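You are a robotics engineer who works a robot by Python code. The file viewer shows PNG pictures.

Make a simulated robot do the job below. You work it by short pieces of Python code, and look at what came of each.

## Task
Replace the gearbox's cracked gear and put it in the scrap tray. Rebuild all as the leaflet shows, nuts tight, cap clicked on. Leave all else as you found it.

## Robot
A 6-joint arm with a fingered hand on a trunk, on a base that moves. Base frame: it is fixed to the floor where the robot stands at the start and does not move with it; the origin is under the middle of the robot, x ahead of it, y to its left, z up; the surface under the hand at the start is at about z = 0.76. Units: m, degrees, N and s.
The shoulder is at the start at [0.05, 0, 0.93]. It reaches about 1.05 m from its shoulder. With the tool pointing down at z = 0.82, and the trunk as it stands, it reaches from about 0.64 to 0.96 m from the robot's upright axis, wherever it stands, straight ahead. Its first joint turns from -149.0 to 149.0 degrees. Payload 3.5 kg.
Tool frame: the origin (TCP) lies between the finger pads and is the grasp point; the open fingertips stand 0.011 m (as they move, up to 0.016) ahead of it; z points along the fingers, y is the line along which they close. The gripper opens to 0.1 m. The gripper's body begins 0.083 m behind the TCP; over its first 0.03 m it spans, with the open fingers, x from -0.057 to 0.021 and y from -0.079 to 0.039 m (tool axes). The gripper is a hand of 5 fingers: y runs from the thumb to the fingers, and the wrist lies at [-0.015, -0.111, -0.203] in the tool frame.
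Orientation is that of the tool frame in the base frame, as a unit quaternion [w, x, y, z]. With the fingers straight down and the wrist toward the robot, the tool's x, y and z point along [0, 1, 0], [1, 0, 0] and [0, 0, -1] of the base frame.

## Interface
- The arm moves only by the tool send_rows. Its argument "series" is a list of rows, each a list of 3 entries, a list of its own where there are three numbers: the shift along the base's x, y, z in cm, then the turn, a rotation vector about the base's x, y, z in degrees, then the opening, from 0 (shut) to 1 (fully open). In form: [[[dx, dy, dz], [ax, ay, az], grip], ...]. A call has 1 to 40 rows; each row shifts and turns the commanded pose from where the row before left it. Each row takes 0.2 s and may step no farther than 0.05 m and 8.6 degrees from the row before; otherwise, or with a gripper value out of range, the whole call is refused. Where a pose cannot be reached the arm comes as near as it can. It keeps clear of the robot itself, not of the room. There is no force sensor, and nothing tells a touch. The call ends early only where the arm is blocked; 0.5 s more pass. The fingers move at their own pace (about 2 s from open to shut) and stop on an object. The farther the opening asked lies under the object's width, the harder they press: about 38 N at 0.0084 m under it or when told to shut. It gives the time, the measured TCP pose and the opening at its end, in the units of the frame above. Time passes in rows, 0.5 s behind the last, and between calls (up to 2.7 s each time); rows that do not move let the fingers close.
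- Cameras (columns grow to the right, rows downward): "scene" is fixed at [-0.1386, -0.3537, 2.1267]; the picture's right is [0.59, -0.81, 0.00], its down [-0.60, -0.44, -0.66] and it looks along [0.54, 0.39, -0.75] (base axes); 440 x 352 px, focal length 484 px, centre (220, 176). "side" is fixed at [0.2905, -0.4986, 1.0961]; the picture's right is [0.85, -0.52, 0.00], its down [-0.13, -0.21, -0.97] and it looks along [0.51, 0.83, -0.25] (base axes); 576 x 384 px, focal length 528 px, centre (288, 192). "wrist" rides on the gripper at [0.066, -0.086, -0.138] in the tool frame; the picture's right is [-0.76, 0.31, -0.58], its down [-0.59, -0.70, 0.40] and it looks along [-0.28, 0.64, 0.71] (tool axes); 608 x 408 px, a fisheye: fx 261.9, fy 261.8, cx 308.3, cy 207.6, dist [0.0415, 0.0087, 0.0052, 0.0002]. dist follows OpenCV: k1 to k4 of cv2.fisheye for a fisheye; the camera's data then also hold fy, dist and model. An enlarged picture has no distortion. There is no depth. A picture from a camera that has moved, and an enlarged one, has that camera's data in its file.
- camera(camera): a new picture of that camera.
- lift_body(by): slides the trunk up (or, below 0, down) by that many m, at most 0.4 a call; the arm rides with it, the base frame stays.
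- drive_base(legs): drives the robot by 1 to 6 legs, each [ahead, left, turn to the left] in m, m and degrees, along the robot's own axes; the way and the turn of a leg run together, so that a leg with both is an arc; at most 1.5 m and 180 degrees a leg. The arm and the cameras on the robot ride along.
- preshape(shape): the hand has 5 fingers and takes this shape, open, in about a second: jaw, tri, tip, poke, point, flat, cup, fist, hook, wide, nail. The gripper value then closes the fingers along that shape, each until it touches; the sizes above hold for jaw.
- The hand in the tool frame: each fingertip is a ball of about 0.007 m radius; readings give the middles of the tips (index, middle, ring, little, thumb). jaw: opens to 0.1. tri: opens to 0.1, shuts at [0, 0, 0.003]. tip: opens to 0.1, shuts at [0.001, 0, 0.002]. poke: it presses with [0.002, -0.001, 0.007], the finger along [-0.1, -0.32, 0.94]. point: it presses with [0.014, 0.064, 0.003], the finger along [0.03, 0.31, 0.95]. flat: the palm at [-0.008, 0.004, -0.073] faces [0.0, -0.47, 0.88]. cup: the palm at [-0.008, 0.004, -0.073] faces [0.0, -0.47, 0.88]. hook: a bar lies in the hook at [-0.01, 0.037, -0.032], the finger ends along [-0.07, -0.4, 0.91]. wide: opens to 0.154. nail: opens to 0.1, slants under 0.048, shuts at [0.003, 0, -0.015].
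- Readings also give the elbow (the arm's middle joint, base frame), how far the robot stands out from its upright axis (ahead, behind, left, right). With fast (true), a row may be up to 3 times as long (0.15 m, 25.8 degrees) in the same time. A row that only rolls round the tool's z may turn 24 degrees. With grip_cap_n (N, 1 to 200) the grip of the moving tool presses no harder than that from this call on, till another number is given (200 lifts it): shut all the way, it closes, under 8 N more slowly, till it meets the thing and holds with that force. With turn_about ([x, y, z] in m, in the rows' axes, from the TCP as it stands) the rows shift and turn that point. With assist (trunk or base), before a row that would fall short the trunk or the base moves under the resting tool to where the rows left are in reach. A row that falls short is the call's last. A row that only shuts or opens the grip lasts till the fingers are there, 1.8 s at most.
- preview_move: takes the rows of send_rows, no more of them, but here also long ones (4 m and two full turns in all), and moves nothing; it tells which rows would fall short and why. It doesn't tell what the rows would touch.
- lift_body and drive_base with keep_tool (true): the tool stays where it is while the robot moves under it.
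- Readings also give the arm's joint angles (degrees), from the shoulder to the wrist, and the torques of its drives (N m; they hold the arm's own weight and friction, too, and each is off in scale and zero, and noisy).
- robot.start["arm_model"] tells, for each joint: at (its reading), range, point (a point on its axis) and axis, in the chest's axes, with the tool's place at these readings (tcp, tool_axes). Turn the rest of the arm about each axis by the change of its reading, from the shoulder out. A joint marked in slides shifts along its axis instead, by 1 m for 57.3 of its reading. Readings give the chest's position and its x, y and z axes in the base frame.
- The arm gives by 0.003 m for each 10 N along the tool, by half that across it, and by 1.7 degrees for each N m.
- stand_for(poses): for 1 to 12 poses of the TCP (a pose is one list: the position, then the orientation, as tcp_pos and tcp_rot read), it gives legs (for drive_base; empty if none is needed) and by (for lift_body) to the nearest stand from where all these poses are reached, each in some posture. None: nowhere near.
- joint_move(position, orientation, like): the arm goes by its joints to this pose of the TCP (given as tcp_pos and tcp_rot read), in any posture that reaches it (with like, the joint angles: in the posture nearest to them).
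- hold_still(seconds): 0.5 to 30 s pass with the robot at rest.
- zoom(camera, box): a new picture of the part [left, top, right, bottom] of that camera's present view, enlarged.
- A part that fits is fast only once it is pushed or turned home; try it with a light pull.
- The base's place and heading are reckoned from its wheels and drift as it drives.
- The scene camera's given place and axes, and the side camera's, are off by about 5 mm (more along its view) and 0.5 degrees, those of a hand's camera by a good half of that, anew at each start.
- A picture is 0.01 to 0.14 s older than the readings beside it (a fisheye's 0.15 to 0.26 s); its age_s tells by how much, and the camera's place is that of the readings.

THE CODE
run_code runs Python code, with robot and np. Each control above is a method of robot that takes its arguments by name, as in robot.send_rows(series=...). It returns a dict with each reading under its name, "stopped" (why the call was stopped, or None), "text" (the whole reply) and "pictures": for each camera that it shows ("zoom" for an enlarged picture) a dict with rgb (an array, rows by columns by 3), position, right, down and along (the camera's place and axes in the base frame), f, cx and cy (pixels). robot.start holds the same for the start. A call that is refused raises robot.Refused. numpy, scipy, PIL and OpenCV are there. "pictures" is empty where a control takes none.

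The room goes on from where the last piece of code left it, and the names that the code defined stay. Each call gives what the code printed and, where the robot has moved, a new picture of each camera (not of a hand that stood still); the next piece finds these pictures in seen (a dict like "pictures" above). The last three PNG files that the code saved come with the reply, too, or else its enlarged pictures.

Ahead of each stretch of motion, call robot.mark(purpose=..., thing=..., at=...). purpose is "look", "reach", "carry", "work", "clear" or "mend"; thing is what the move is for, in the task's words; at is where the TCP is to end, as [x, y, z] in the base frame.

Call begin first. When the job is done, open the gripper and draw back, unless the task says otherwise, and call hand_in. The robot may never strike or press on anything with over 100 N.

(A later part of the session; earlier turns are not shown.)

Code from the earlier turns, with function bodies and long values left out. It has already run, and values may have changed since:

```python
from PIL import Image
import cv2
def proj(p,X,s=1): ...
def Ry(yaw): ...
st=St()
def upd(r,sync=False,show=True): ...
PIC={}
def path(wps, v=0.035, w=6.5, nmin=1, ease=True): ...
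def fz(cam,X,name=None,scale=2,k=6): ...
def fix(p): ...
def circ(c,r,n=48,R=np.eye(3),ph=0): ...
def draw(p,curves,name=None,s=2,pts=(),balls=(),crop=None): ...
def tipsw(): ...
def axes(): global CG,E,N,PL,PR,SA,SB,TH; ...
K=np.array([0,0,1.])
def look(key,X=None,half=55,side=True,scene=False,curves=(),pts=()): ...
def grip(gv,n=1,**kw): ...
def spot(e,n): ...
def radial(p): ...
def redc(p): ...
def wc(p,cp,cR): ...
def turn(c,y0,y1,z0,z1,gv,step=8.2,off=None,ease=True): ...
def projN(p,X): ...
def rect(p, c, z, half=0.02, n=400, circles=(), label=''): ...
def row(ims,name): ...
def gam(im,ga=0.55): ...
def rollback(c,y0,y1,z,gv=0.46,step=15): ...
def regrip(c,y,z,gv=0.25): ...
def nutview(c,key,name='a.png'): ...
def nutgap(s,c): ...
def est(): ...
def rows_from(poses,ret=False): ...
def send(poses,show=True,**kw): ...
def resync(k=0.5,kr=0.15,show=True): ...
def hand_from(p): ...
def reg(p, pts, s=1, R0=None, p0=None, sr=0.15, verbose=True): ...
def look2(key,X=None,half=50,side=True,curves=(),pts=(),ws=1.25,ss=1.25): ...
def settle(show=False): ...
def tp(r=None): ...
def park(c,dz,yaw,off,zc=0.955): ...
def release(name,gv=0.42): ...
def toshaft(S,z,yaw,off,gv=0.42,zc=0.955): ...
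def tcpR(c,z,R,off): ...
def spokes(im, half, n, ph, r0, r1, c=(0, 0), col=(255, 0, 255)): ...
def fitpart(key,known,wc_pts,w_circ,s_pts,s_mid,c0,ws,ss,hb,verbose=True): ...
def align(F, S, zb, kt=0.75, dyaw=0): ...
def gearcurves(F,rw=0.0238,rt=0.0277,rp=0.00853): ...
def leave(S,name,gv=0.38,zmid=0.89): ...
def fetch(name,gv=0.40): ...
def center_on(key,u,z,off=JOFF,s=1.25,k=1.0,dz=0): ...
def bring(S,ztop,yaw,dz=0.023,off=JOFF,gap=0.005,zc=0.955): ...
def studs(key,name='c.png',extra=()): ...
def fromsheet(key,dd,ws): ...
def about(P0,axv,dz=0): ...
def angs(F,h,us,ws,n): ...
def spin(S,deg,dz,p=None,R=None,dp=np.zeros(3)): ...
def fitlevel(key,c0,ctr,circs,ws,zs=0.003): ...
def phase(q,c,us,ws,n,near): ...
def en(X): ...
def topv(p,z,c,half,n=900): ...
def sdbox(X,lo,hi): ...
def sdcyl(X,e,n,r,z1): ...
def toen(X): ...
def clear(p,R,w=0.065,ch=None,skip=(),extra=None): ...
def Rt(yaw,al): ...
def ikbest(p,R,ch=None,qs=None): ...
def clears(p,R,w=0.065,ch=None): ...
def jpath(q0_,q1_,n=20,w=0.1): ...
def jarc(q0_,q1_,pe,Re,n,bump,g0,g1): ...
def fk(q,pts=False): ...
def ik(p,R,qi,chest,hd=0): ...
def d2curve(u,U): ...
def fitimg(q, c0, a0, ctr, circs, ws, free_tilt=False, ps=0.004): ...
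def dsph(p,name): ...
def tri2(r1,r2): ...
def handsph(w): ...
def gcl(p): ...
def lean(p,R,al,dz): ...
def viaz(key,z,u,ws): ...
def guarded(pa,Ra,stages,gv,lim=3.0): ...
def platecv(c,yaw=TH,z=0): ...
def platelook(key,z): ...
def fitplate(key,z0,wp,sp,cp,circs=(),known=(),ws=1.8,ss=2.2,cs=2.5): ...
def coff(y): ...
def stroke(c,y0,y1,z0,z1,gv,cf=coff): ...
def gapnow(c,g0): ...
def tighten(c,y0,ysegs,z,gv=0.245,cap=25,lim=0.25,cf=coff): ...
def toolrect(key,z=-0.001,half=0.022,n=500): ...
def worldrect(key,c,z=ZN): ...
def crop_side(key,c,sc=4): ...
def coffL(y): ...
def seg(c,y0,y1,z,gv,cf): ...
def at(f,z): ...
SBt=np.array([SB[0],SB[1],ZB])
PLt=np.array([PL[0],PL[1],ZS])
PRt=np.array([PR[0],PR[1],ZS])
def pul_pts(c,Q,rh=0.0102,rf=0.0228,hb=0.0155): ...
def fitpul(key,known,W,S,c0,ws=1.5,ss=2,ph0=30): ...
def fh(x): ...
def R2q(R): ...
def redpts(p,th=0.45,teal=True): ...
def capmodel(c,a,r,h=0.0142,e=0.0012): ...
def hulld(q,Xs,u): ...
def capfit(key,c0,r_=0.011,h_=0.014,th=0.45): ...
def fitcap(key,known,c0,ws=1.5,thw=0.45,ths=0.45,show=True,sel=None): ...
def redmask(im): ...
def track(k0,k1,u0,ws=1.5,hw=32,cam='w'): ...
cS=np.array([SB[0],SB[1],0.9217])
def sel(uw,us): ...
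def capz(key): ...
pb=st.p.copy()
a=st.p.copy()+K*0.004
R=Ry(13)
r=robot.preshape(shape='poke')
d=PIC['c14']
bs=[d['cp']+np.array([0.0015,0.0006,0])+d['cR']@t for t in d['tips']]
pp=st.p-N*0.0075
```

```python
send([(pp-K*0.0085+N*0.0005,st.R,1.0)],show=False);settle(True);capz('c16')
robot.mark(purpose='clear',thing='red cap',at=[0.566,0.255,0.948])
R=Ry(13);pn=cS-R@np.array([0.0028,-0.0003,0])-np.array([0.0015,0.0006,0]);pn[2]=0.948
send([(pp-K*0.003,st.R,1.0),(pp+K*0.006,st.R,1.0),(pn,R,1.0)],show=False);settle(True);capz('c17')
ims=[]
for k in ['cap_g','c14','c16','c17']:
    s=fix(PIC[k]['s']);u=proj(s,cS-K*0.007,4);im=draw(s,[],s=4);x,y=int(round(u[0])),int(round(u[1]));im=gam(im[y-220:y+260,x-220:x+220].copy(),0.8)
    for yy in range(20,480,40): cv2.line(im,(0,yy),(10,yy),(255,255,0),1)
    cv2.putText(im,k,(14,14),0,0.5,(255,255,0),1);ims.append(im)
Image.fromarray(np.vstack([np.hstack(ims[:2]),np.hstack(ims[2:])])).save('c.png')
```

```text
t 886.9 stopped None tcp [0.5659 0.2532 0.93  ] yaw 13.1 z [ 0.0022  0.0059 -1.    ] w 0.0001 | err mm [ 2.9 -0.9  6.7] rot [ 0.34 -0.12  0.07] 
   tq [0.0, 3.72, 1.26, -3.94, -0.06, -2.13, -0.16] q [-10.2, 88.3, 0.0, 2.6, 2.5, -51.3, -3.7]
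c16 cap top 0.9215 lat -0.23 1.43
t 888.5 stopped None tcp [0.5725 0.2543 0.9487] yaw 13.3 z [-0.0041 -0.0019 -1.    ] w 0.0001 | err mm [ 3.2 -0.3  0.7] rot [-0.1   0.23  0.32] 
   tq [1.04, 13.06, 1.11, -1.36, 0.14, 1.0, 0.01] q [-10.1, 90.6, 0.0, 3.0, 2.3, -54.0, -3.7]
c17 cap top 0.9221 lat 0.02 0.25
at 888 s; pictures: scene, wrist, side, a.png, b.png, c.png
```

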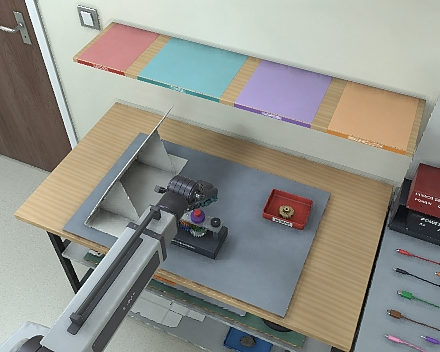

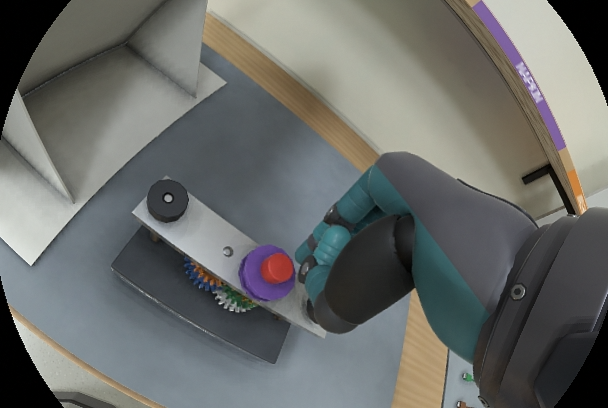

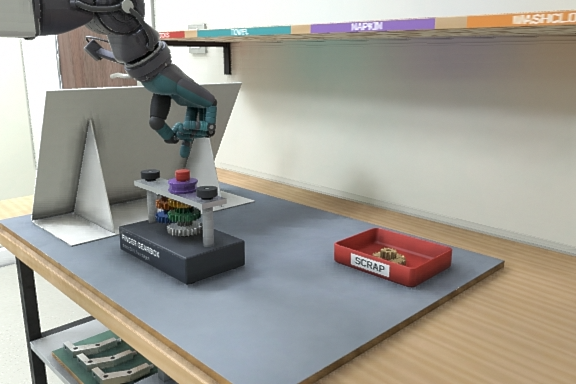

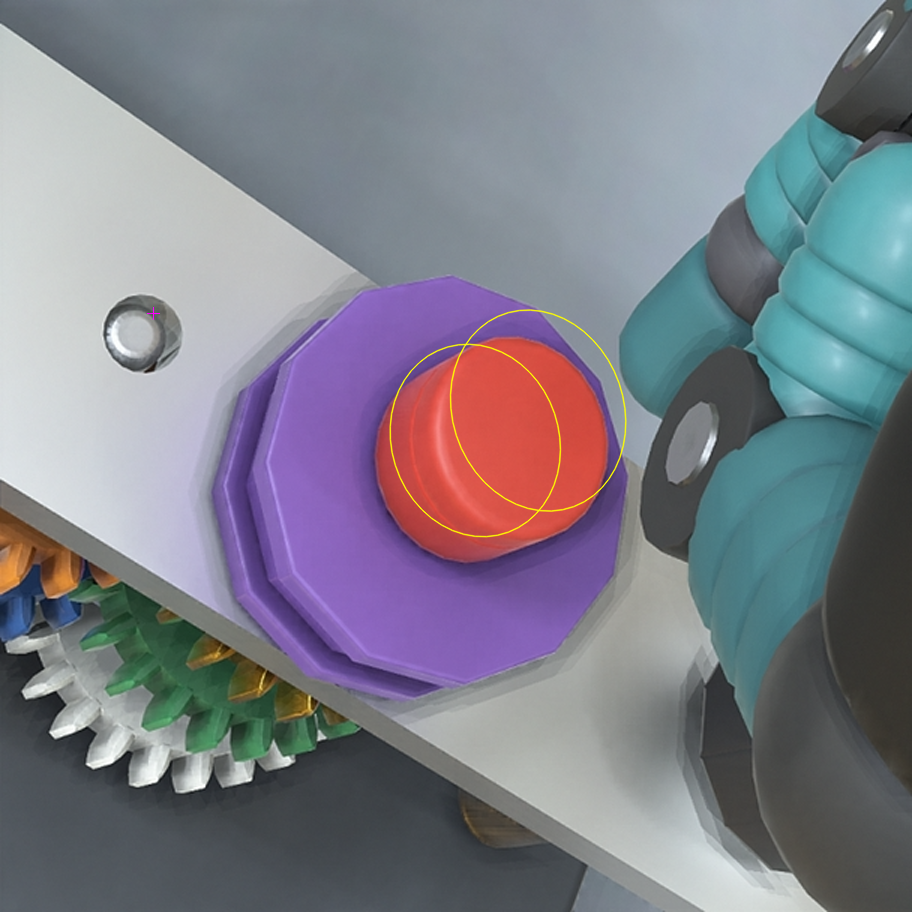

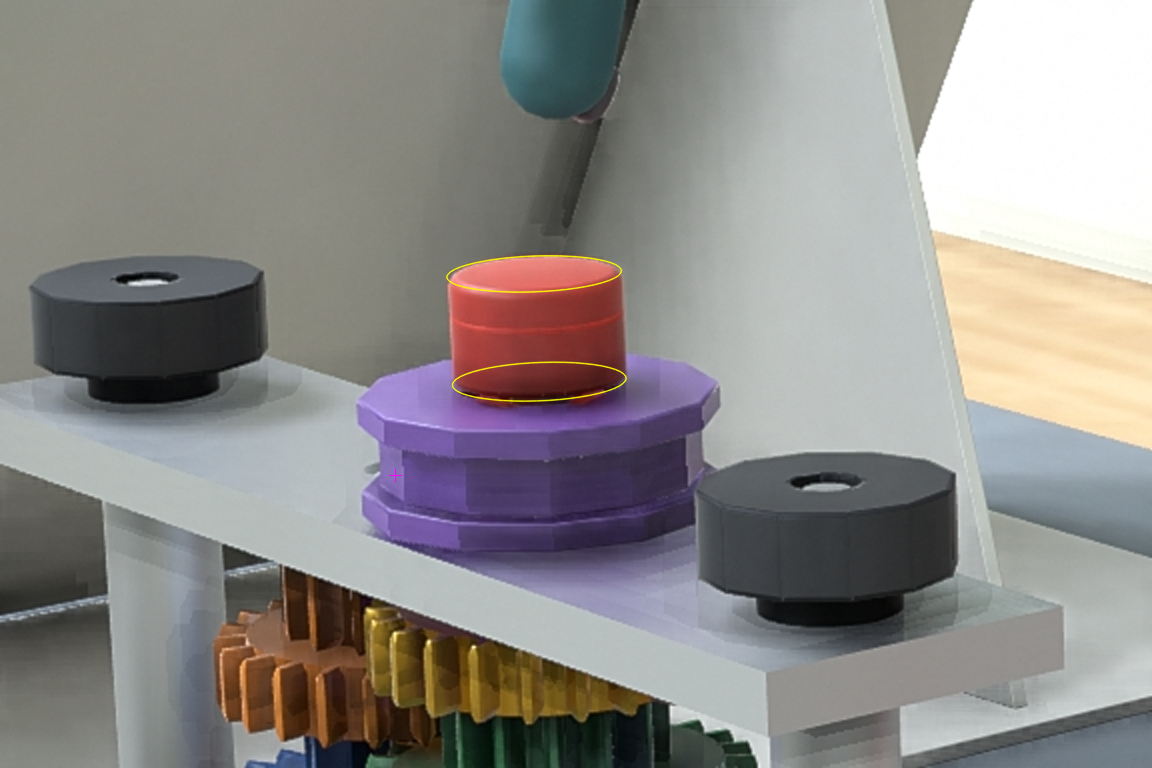

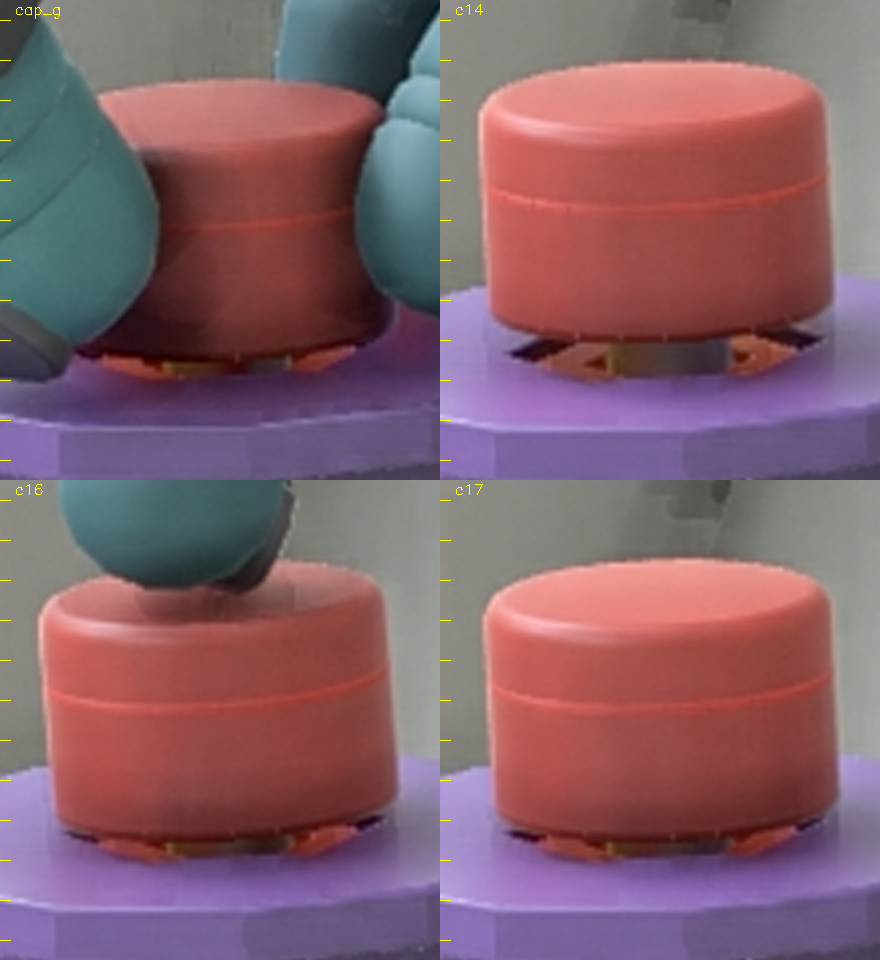

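```python
r=robot.preshape(shape='nail');upd(r,show=False);st.g=1.0
pg=pn.copy()-np.array([0.0010,0,0]);pg[2]=0.9045
robot.mark(purpose='reach',thing='red cap',at=[float(x) for x in pg])
send([(pg+K*0.04,st.R,0.6),(pg+K*0.033,st.R,0.36),(pg+K*0.027,st.R,0.34),(pg+K*0.021,st.R,0.34),(pg+K*0.016,st.R,0.34),(pg+K*0.012,st.R,0.34)],show=False,grip_cap_n=8);settle(True);print(tp())
capz('c18')
d=PIC['c18'];print(capfit('c18',cS,th=0.38))
```

```text
t 891.6 stopped None tcp [0.5693 0.2539 0.9157] yaw 13.3 z [-0.0041 -0.0019 -1.    ] w 0.0349 | err mm [ 1.  -0.7 -0.8] rot [-0.1   0.23  0.32] 
   tq [1.03, 13.33, 1.1, -2.9, 0.1, 0.94, 0.0] q [-10.2, 87.0, 0.0, 2.9, 2.3, -50.4, -3.8]
w 34.9 idx [  1.3  24.4 -14.2] mid [ -9.8 -11.9 -32. ] th [  2.6 -25.  -15. ]
c18 cap top 0.9220 lat 0.01 0.32
[0.5679 0.2566 0.9215] 0.26 in tool [ 2.  0. -5.]
(array([0.5679, 0.2566, 0.9215]), array([ 0.002,  0.   , -0.005]))
at 892 s; pictures: scene, wrist, side, a.png, b.png
```

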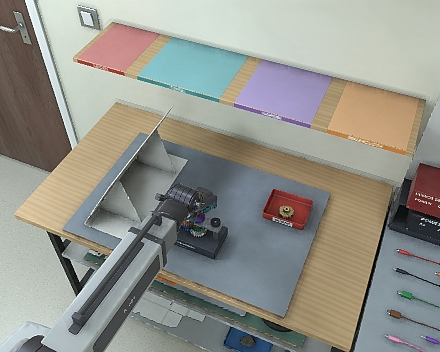

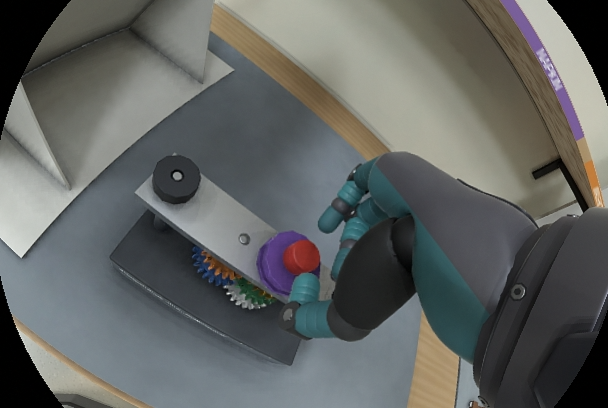

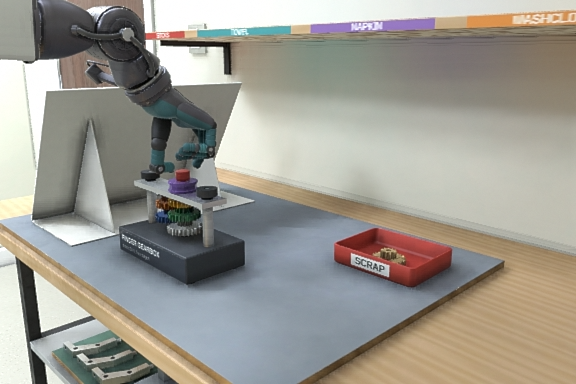

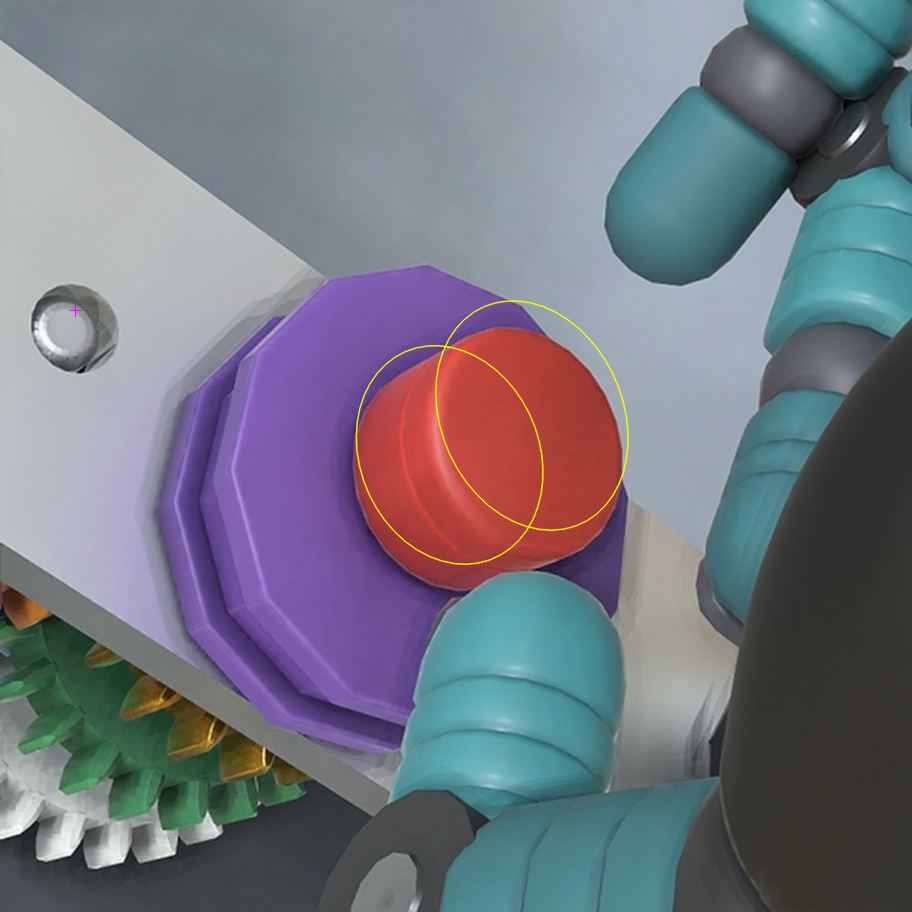

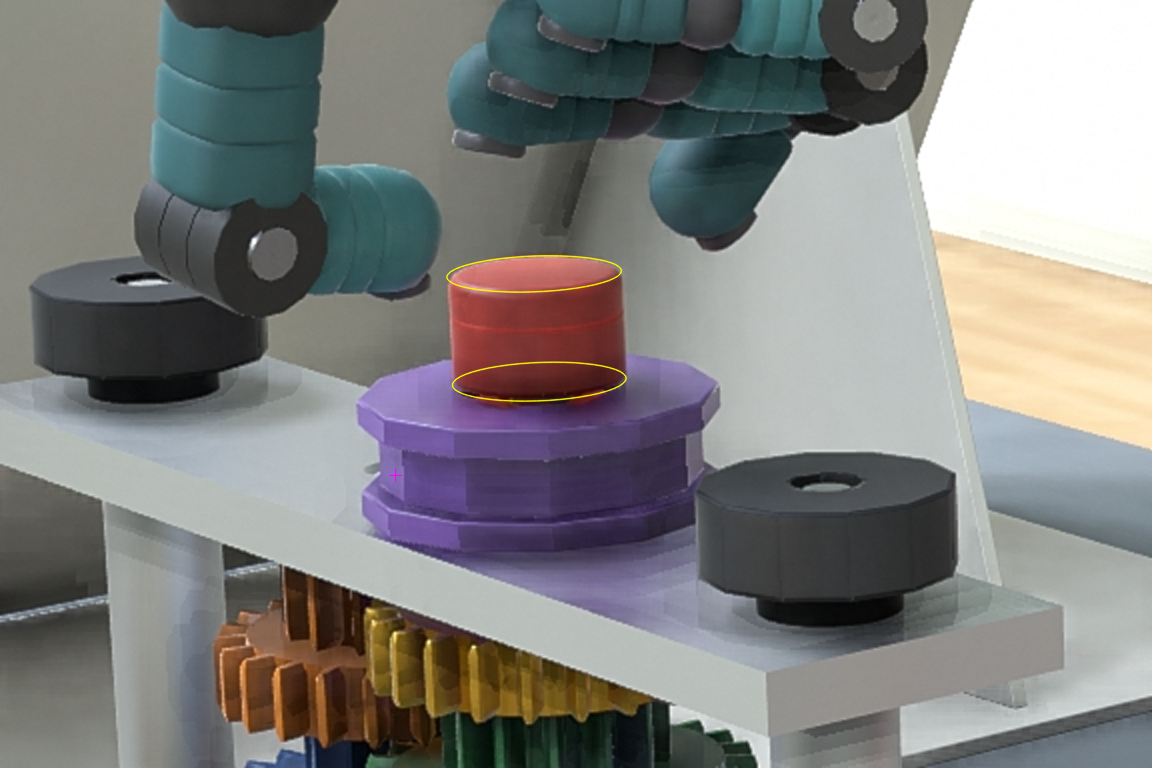

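```python
pg=st.p-K*0.0142+st.R@np.array([-0.0006,0.0002,0])
send([(pg+K*0.007,st.R,0.31),(pg,st.R,0.28),(pg,st.R,0.175)],show=False,grip_cap_n=8);settle(True);print(tp());capz('c19')
robot.mark(purpose='work',thing='red cap',at=[float(x) for x in pg+K*0.003])
send([(pg+K*0.0015,st.R,0.175),(pg+K*0.003,st.R,0.175)],show=False);settle(True);print(tp());capz('c20')
draw(PIC['c19']['s'],[circ(cS,0.011),circ(cS-K*0.0142,0.011)],'c.png',s=2);None
```

```text
t 894.1 stopped None tcp [0.5698 0.2518 0.9045] yaw 13.2 z [-0.0041 -0.0019 -1.    ] w 0.0179 | err mm [ 1.2 -2.3  2.2] rot [-0.1   0.23  0.23] 
   tq [0.34, 12.56, 1.37, -3.64, 0.15, 0.75, 0.0] q [-10.1, 85.6, 0.0, 3.0, 2.5, -49.0, -4.0]
w 17.9 idx [  3.4  15.8 -14.1] mid [ -7.4 -15.2 -41.1] th [  2.5 -17.3 -15.2]
c19 cap top 0.9220 lat -0.07 0.23
t 895.2 stopped None tcp [0.5702 0.253  0.905 ] yaw 13.2 z [-0.0069 -0.0022 -1.    ] w 0.0179 | err mm [ 1.6 -1.1 -0.3] rot [-0.12  0.39  0.23] 
   tq [0.77, 14.19, 1.2, -3.55, 0.22, 1.26, 0.02] q [-10.1, 85.8, 0.0, 3.0, 2.5, -49.2, -4.0]
w 17.9 idx [  3.4  15.8 -14.1] mid [ -8.2 -14.3 -38.6] th [  2.5 -17.3 -15.2]
c20 cap top 0.9220 lat -0.04 0.25
at 895 s; pictures: scene, wrist, side, a.png, b.png, c.png
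```

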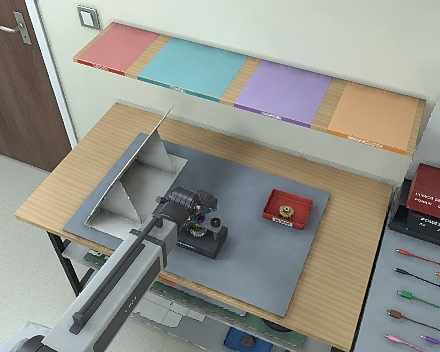

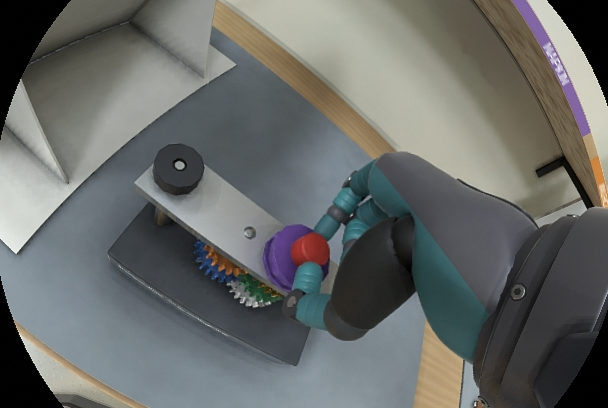

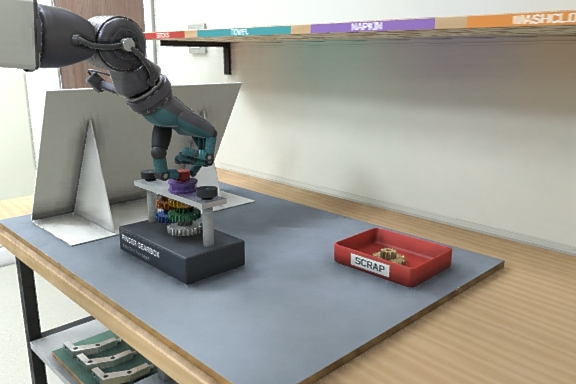

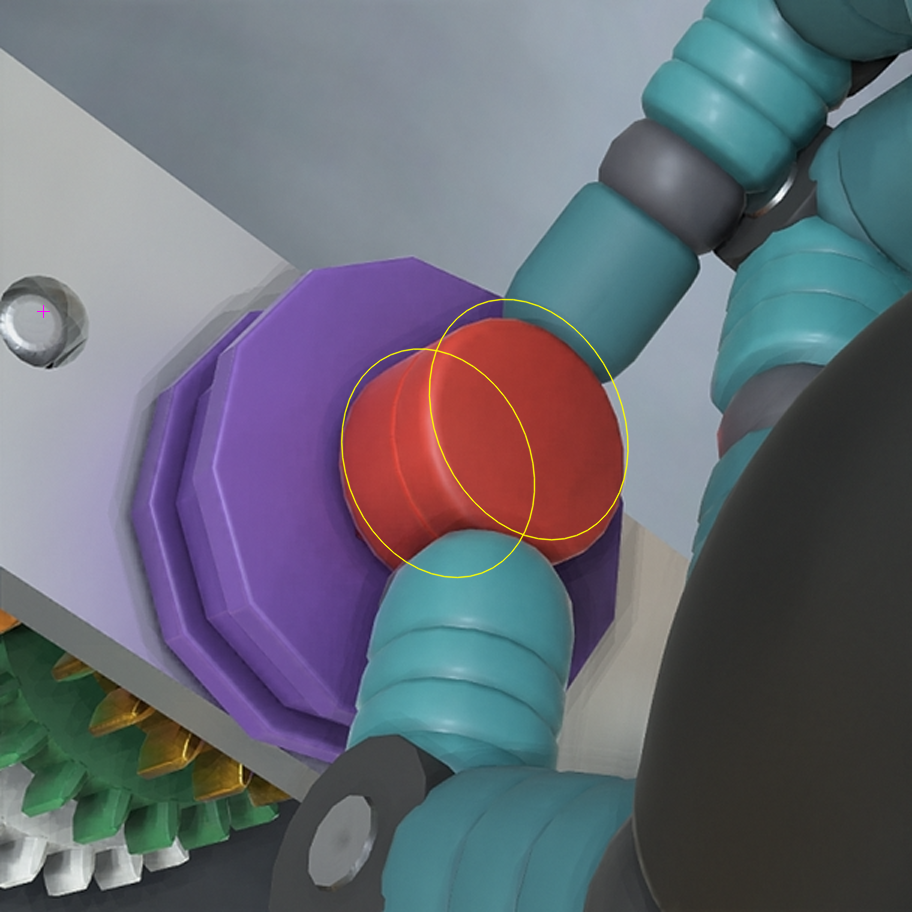

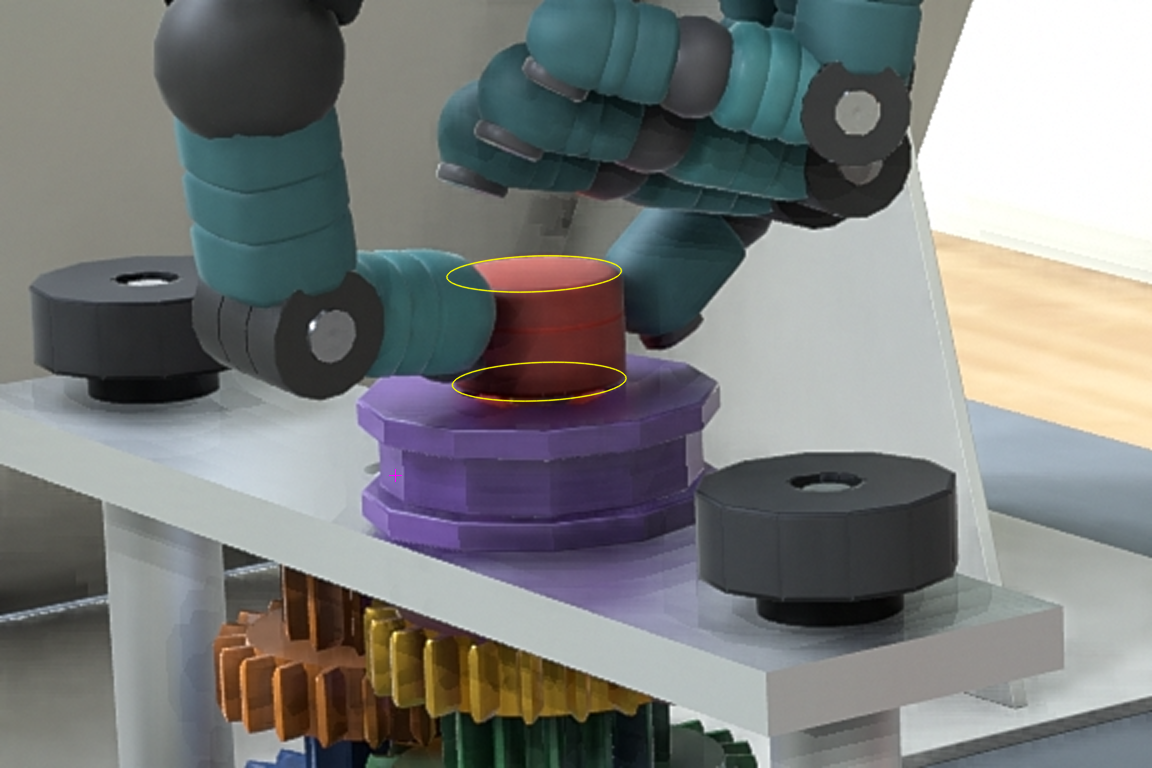

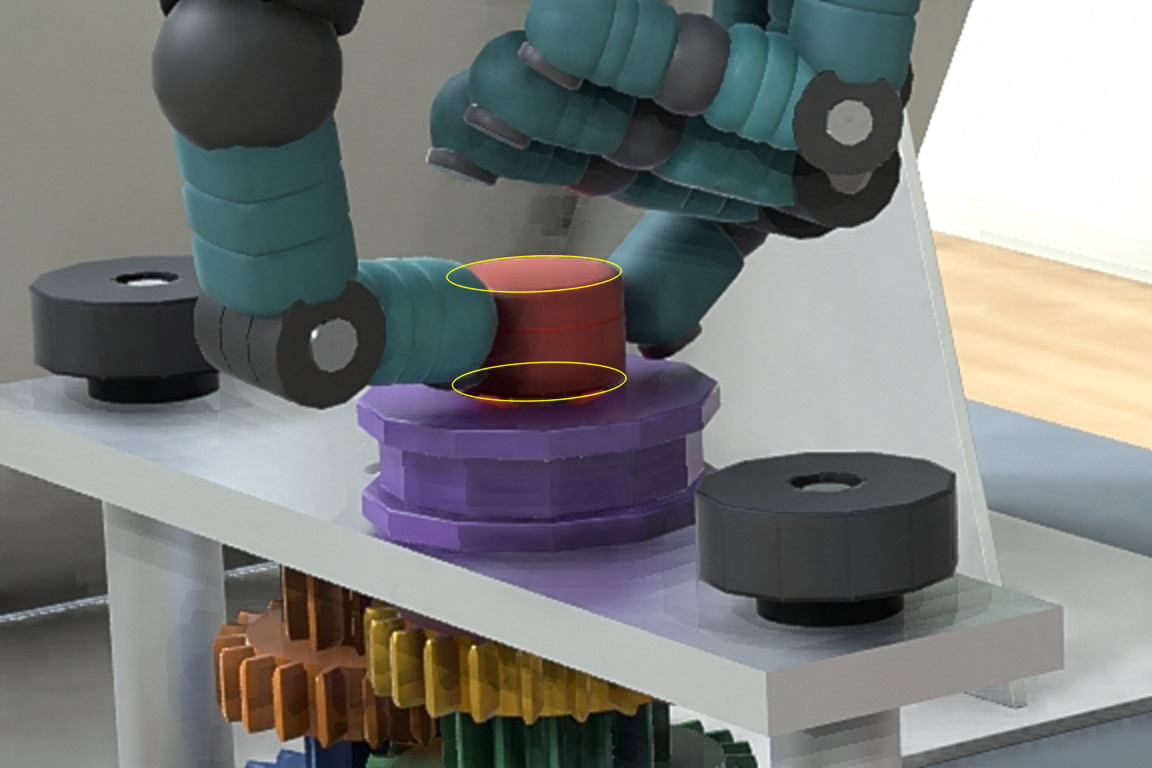

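```python
a=st.p.copy();pe=np.array([0.545,0.15,1.03]);Re=Ry(3)
robot.mark(purpose='clear',thing='red cap',at=[float(x) for x in pe])
send([(a,st.R,0.36)],show=False)
ps=path([(a+K*0.045,st.R,0.42),(pe,Re,1.0)],v=0.03)
pv=robot.preview_move(series=rows_from(ps));print(pv['text'].split('\n')[0])
send(ps,show=False);settle(True)
cG=np.array([CG[0],CG[1],0.865])
z1=fz('side',cG,'a.png',k=4)
z2=fz('scene',cG,'b.png',scale=3,k=5)
z3=fz('side',spot(-0.25,0.235)+K*0.79,'c.png',k=4)
```

```text
every row is in reach
t 899.4 stopped None tcp [0.5464 0.15   1.0312] yaw 3.1 z [ 0.0014  0.0015 -1.    ] w 0.0996 | err mm [ 1.4 -0.   1.2] rot [ 0.09 -0.08  0.08] 
   tq [0.86, 12.28, 1.16, 2.51, 0.13, 1.0, 0.02] q [-1.1, 99.9, 0.0, 1.2, 1.3, -63.0, -2.0]
at 899 s; pictures: scene, wrist, side, a.png, b.png, c.png
```

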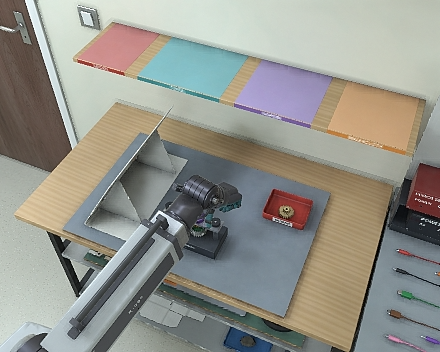

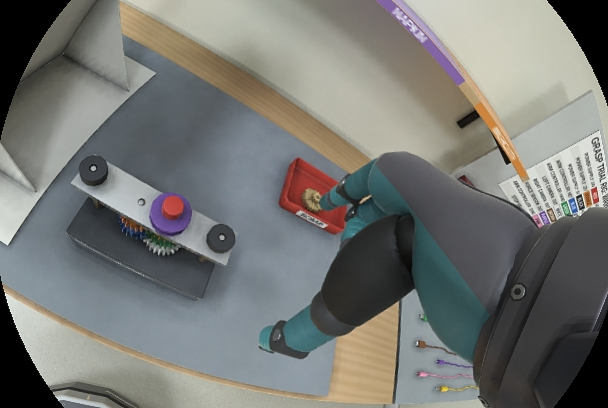

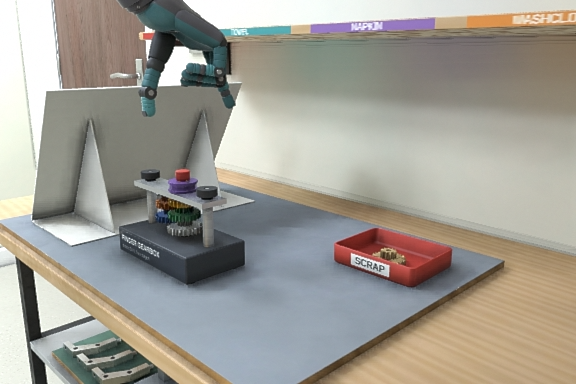

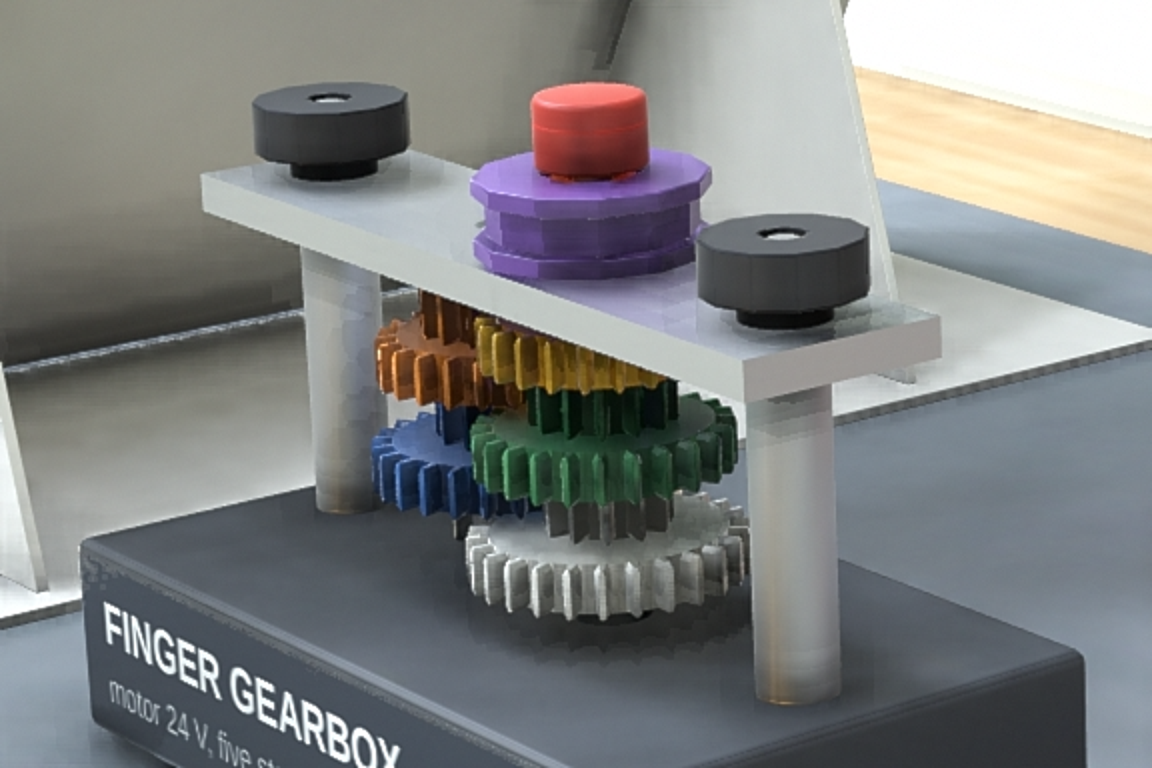

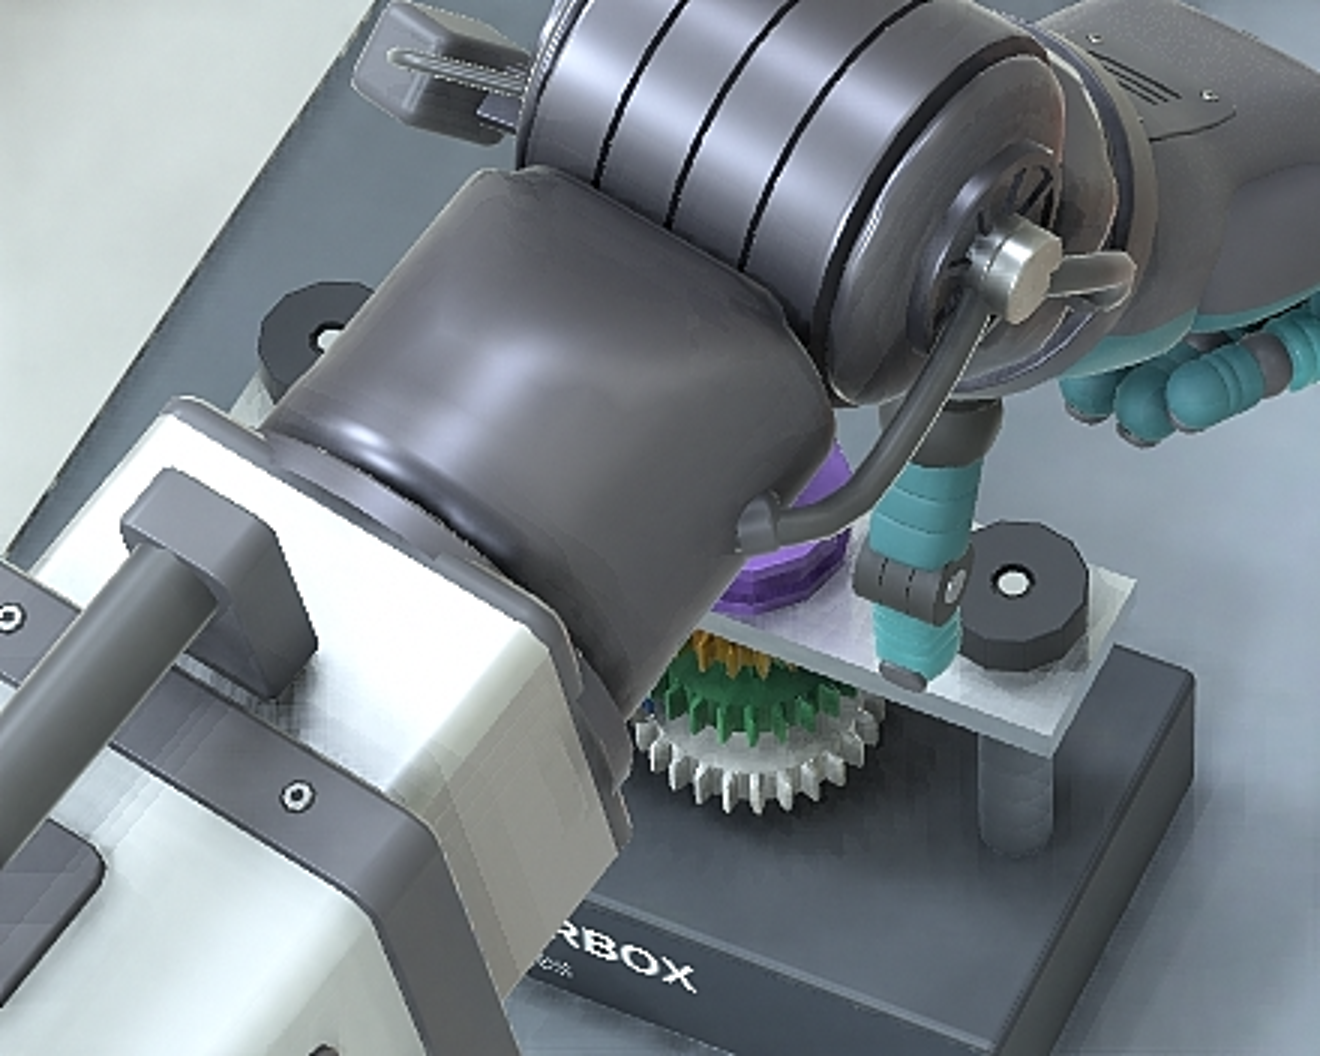

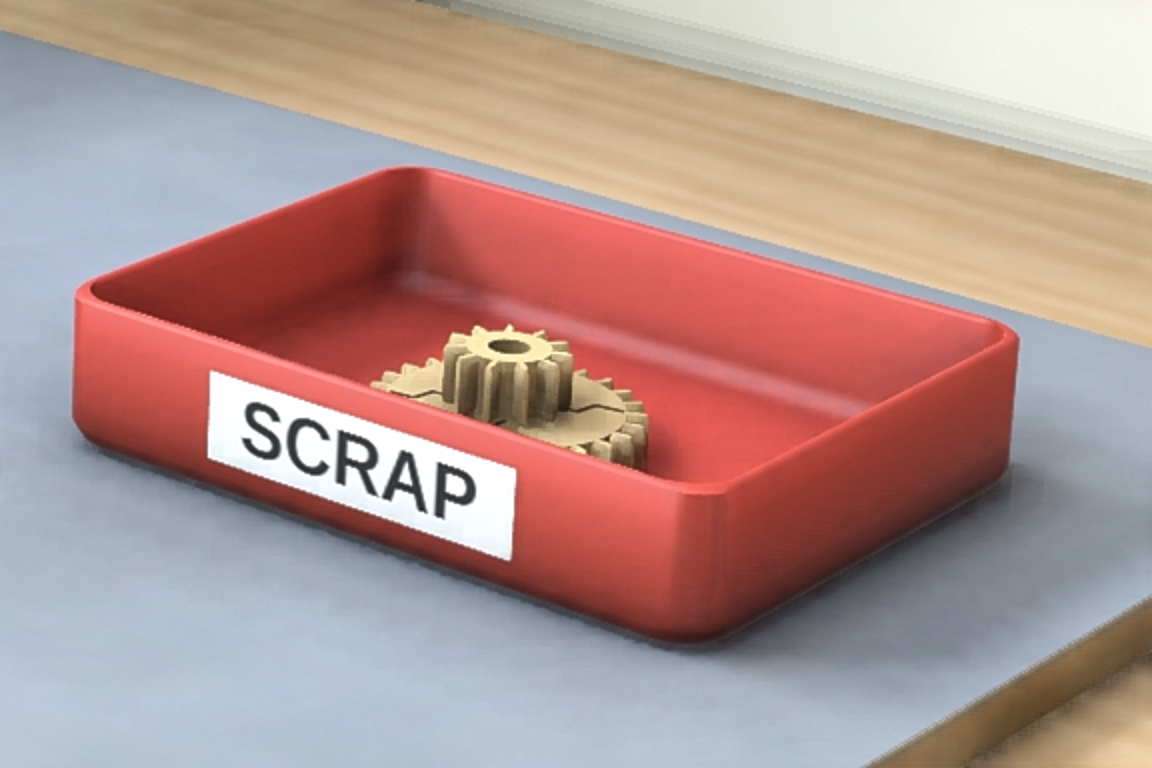

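```python
s0=robot.start['pictures'];n1=robot.camera(camera='scene')['pictures']['scene'];n2=robot.camera(camera='side')['pictures']['side']
up=lambda im,k:cv2.resize(im,None,fx=k,fy=k,interpolation=cv2.INTER_CUBIC)
row([up(s0['scene']['rgb'],1.5),up(n1['rgb'],1.5)],'a.png')
row([s0['side']['rgb'],n2['rgb']],'b.png')
zf=fz('side',SBt-K*0.0028);PIC['fin']=dict(s=zf)
rows_=[]
for k in ['cap_g','fin']:
    s=fix(PIC[k]['s']);ims=[]
    for c in (PLt-K*0.007,PRt-K*0.007,cS-K*0.012):
        u=proj(s,c,3);im=np.pad(draw(s,[],s=3),((200,200),(200,200),(0,0)));x,y=int(round(u[0]))+200,int(round(u[1]))+200;im=gam(im[y-160:y+160,x-200:x+200].copy(),0.7)
        for yy in range(20,320,20): cv2.line(im,(195,yy),(205,yy),(255,255,0),1)
        ims.append(im)
    rows_.append(np.hstack(ims))
Image.fromarray(np.vstack(rows_)).save('c.png')
```

```text
at 899 s; pictures: a.png, b.png, c.png
```

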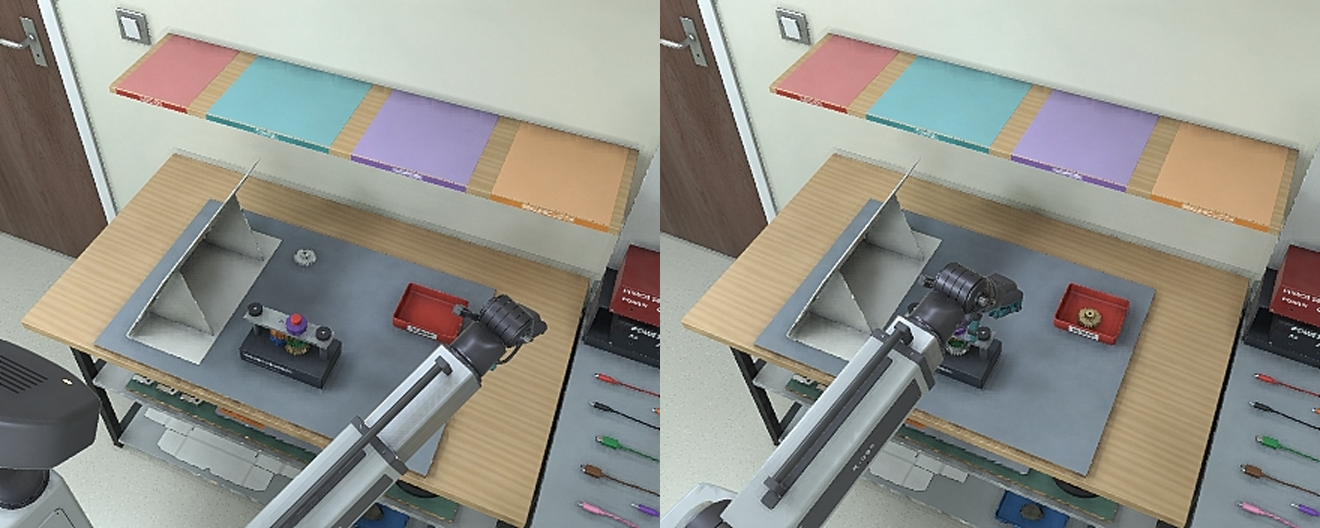

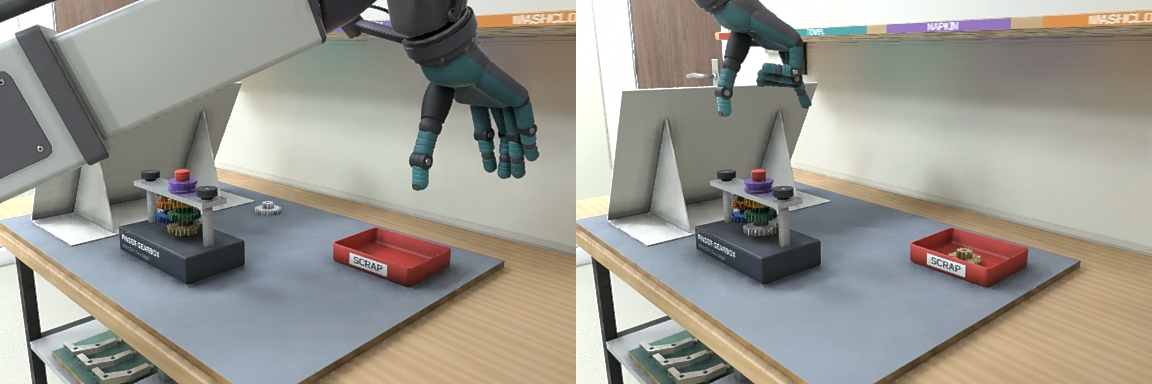

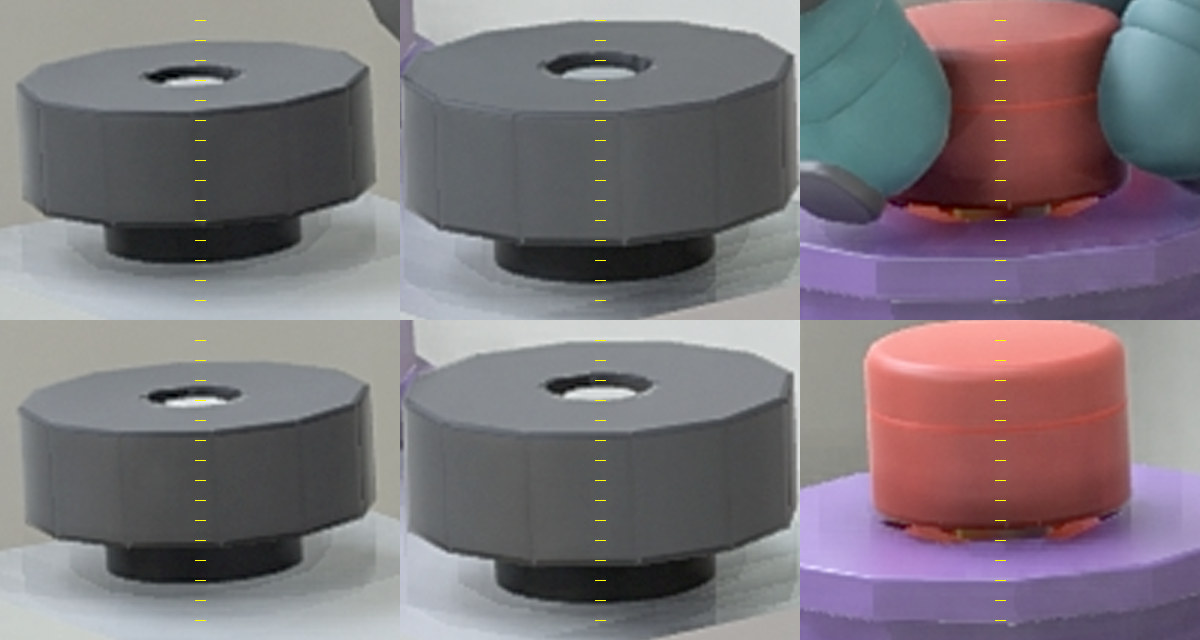

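Request:
hand_in()

```text
Handed in.
```

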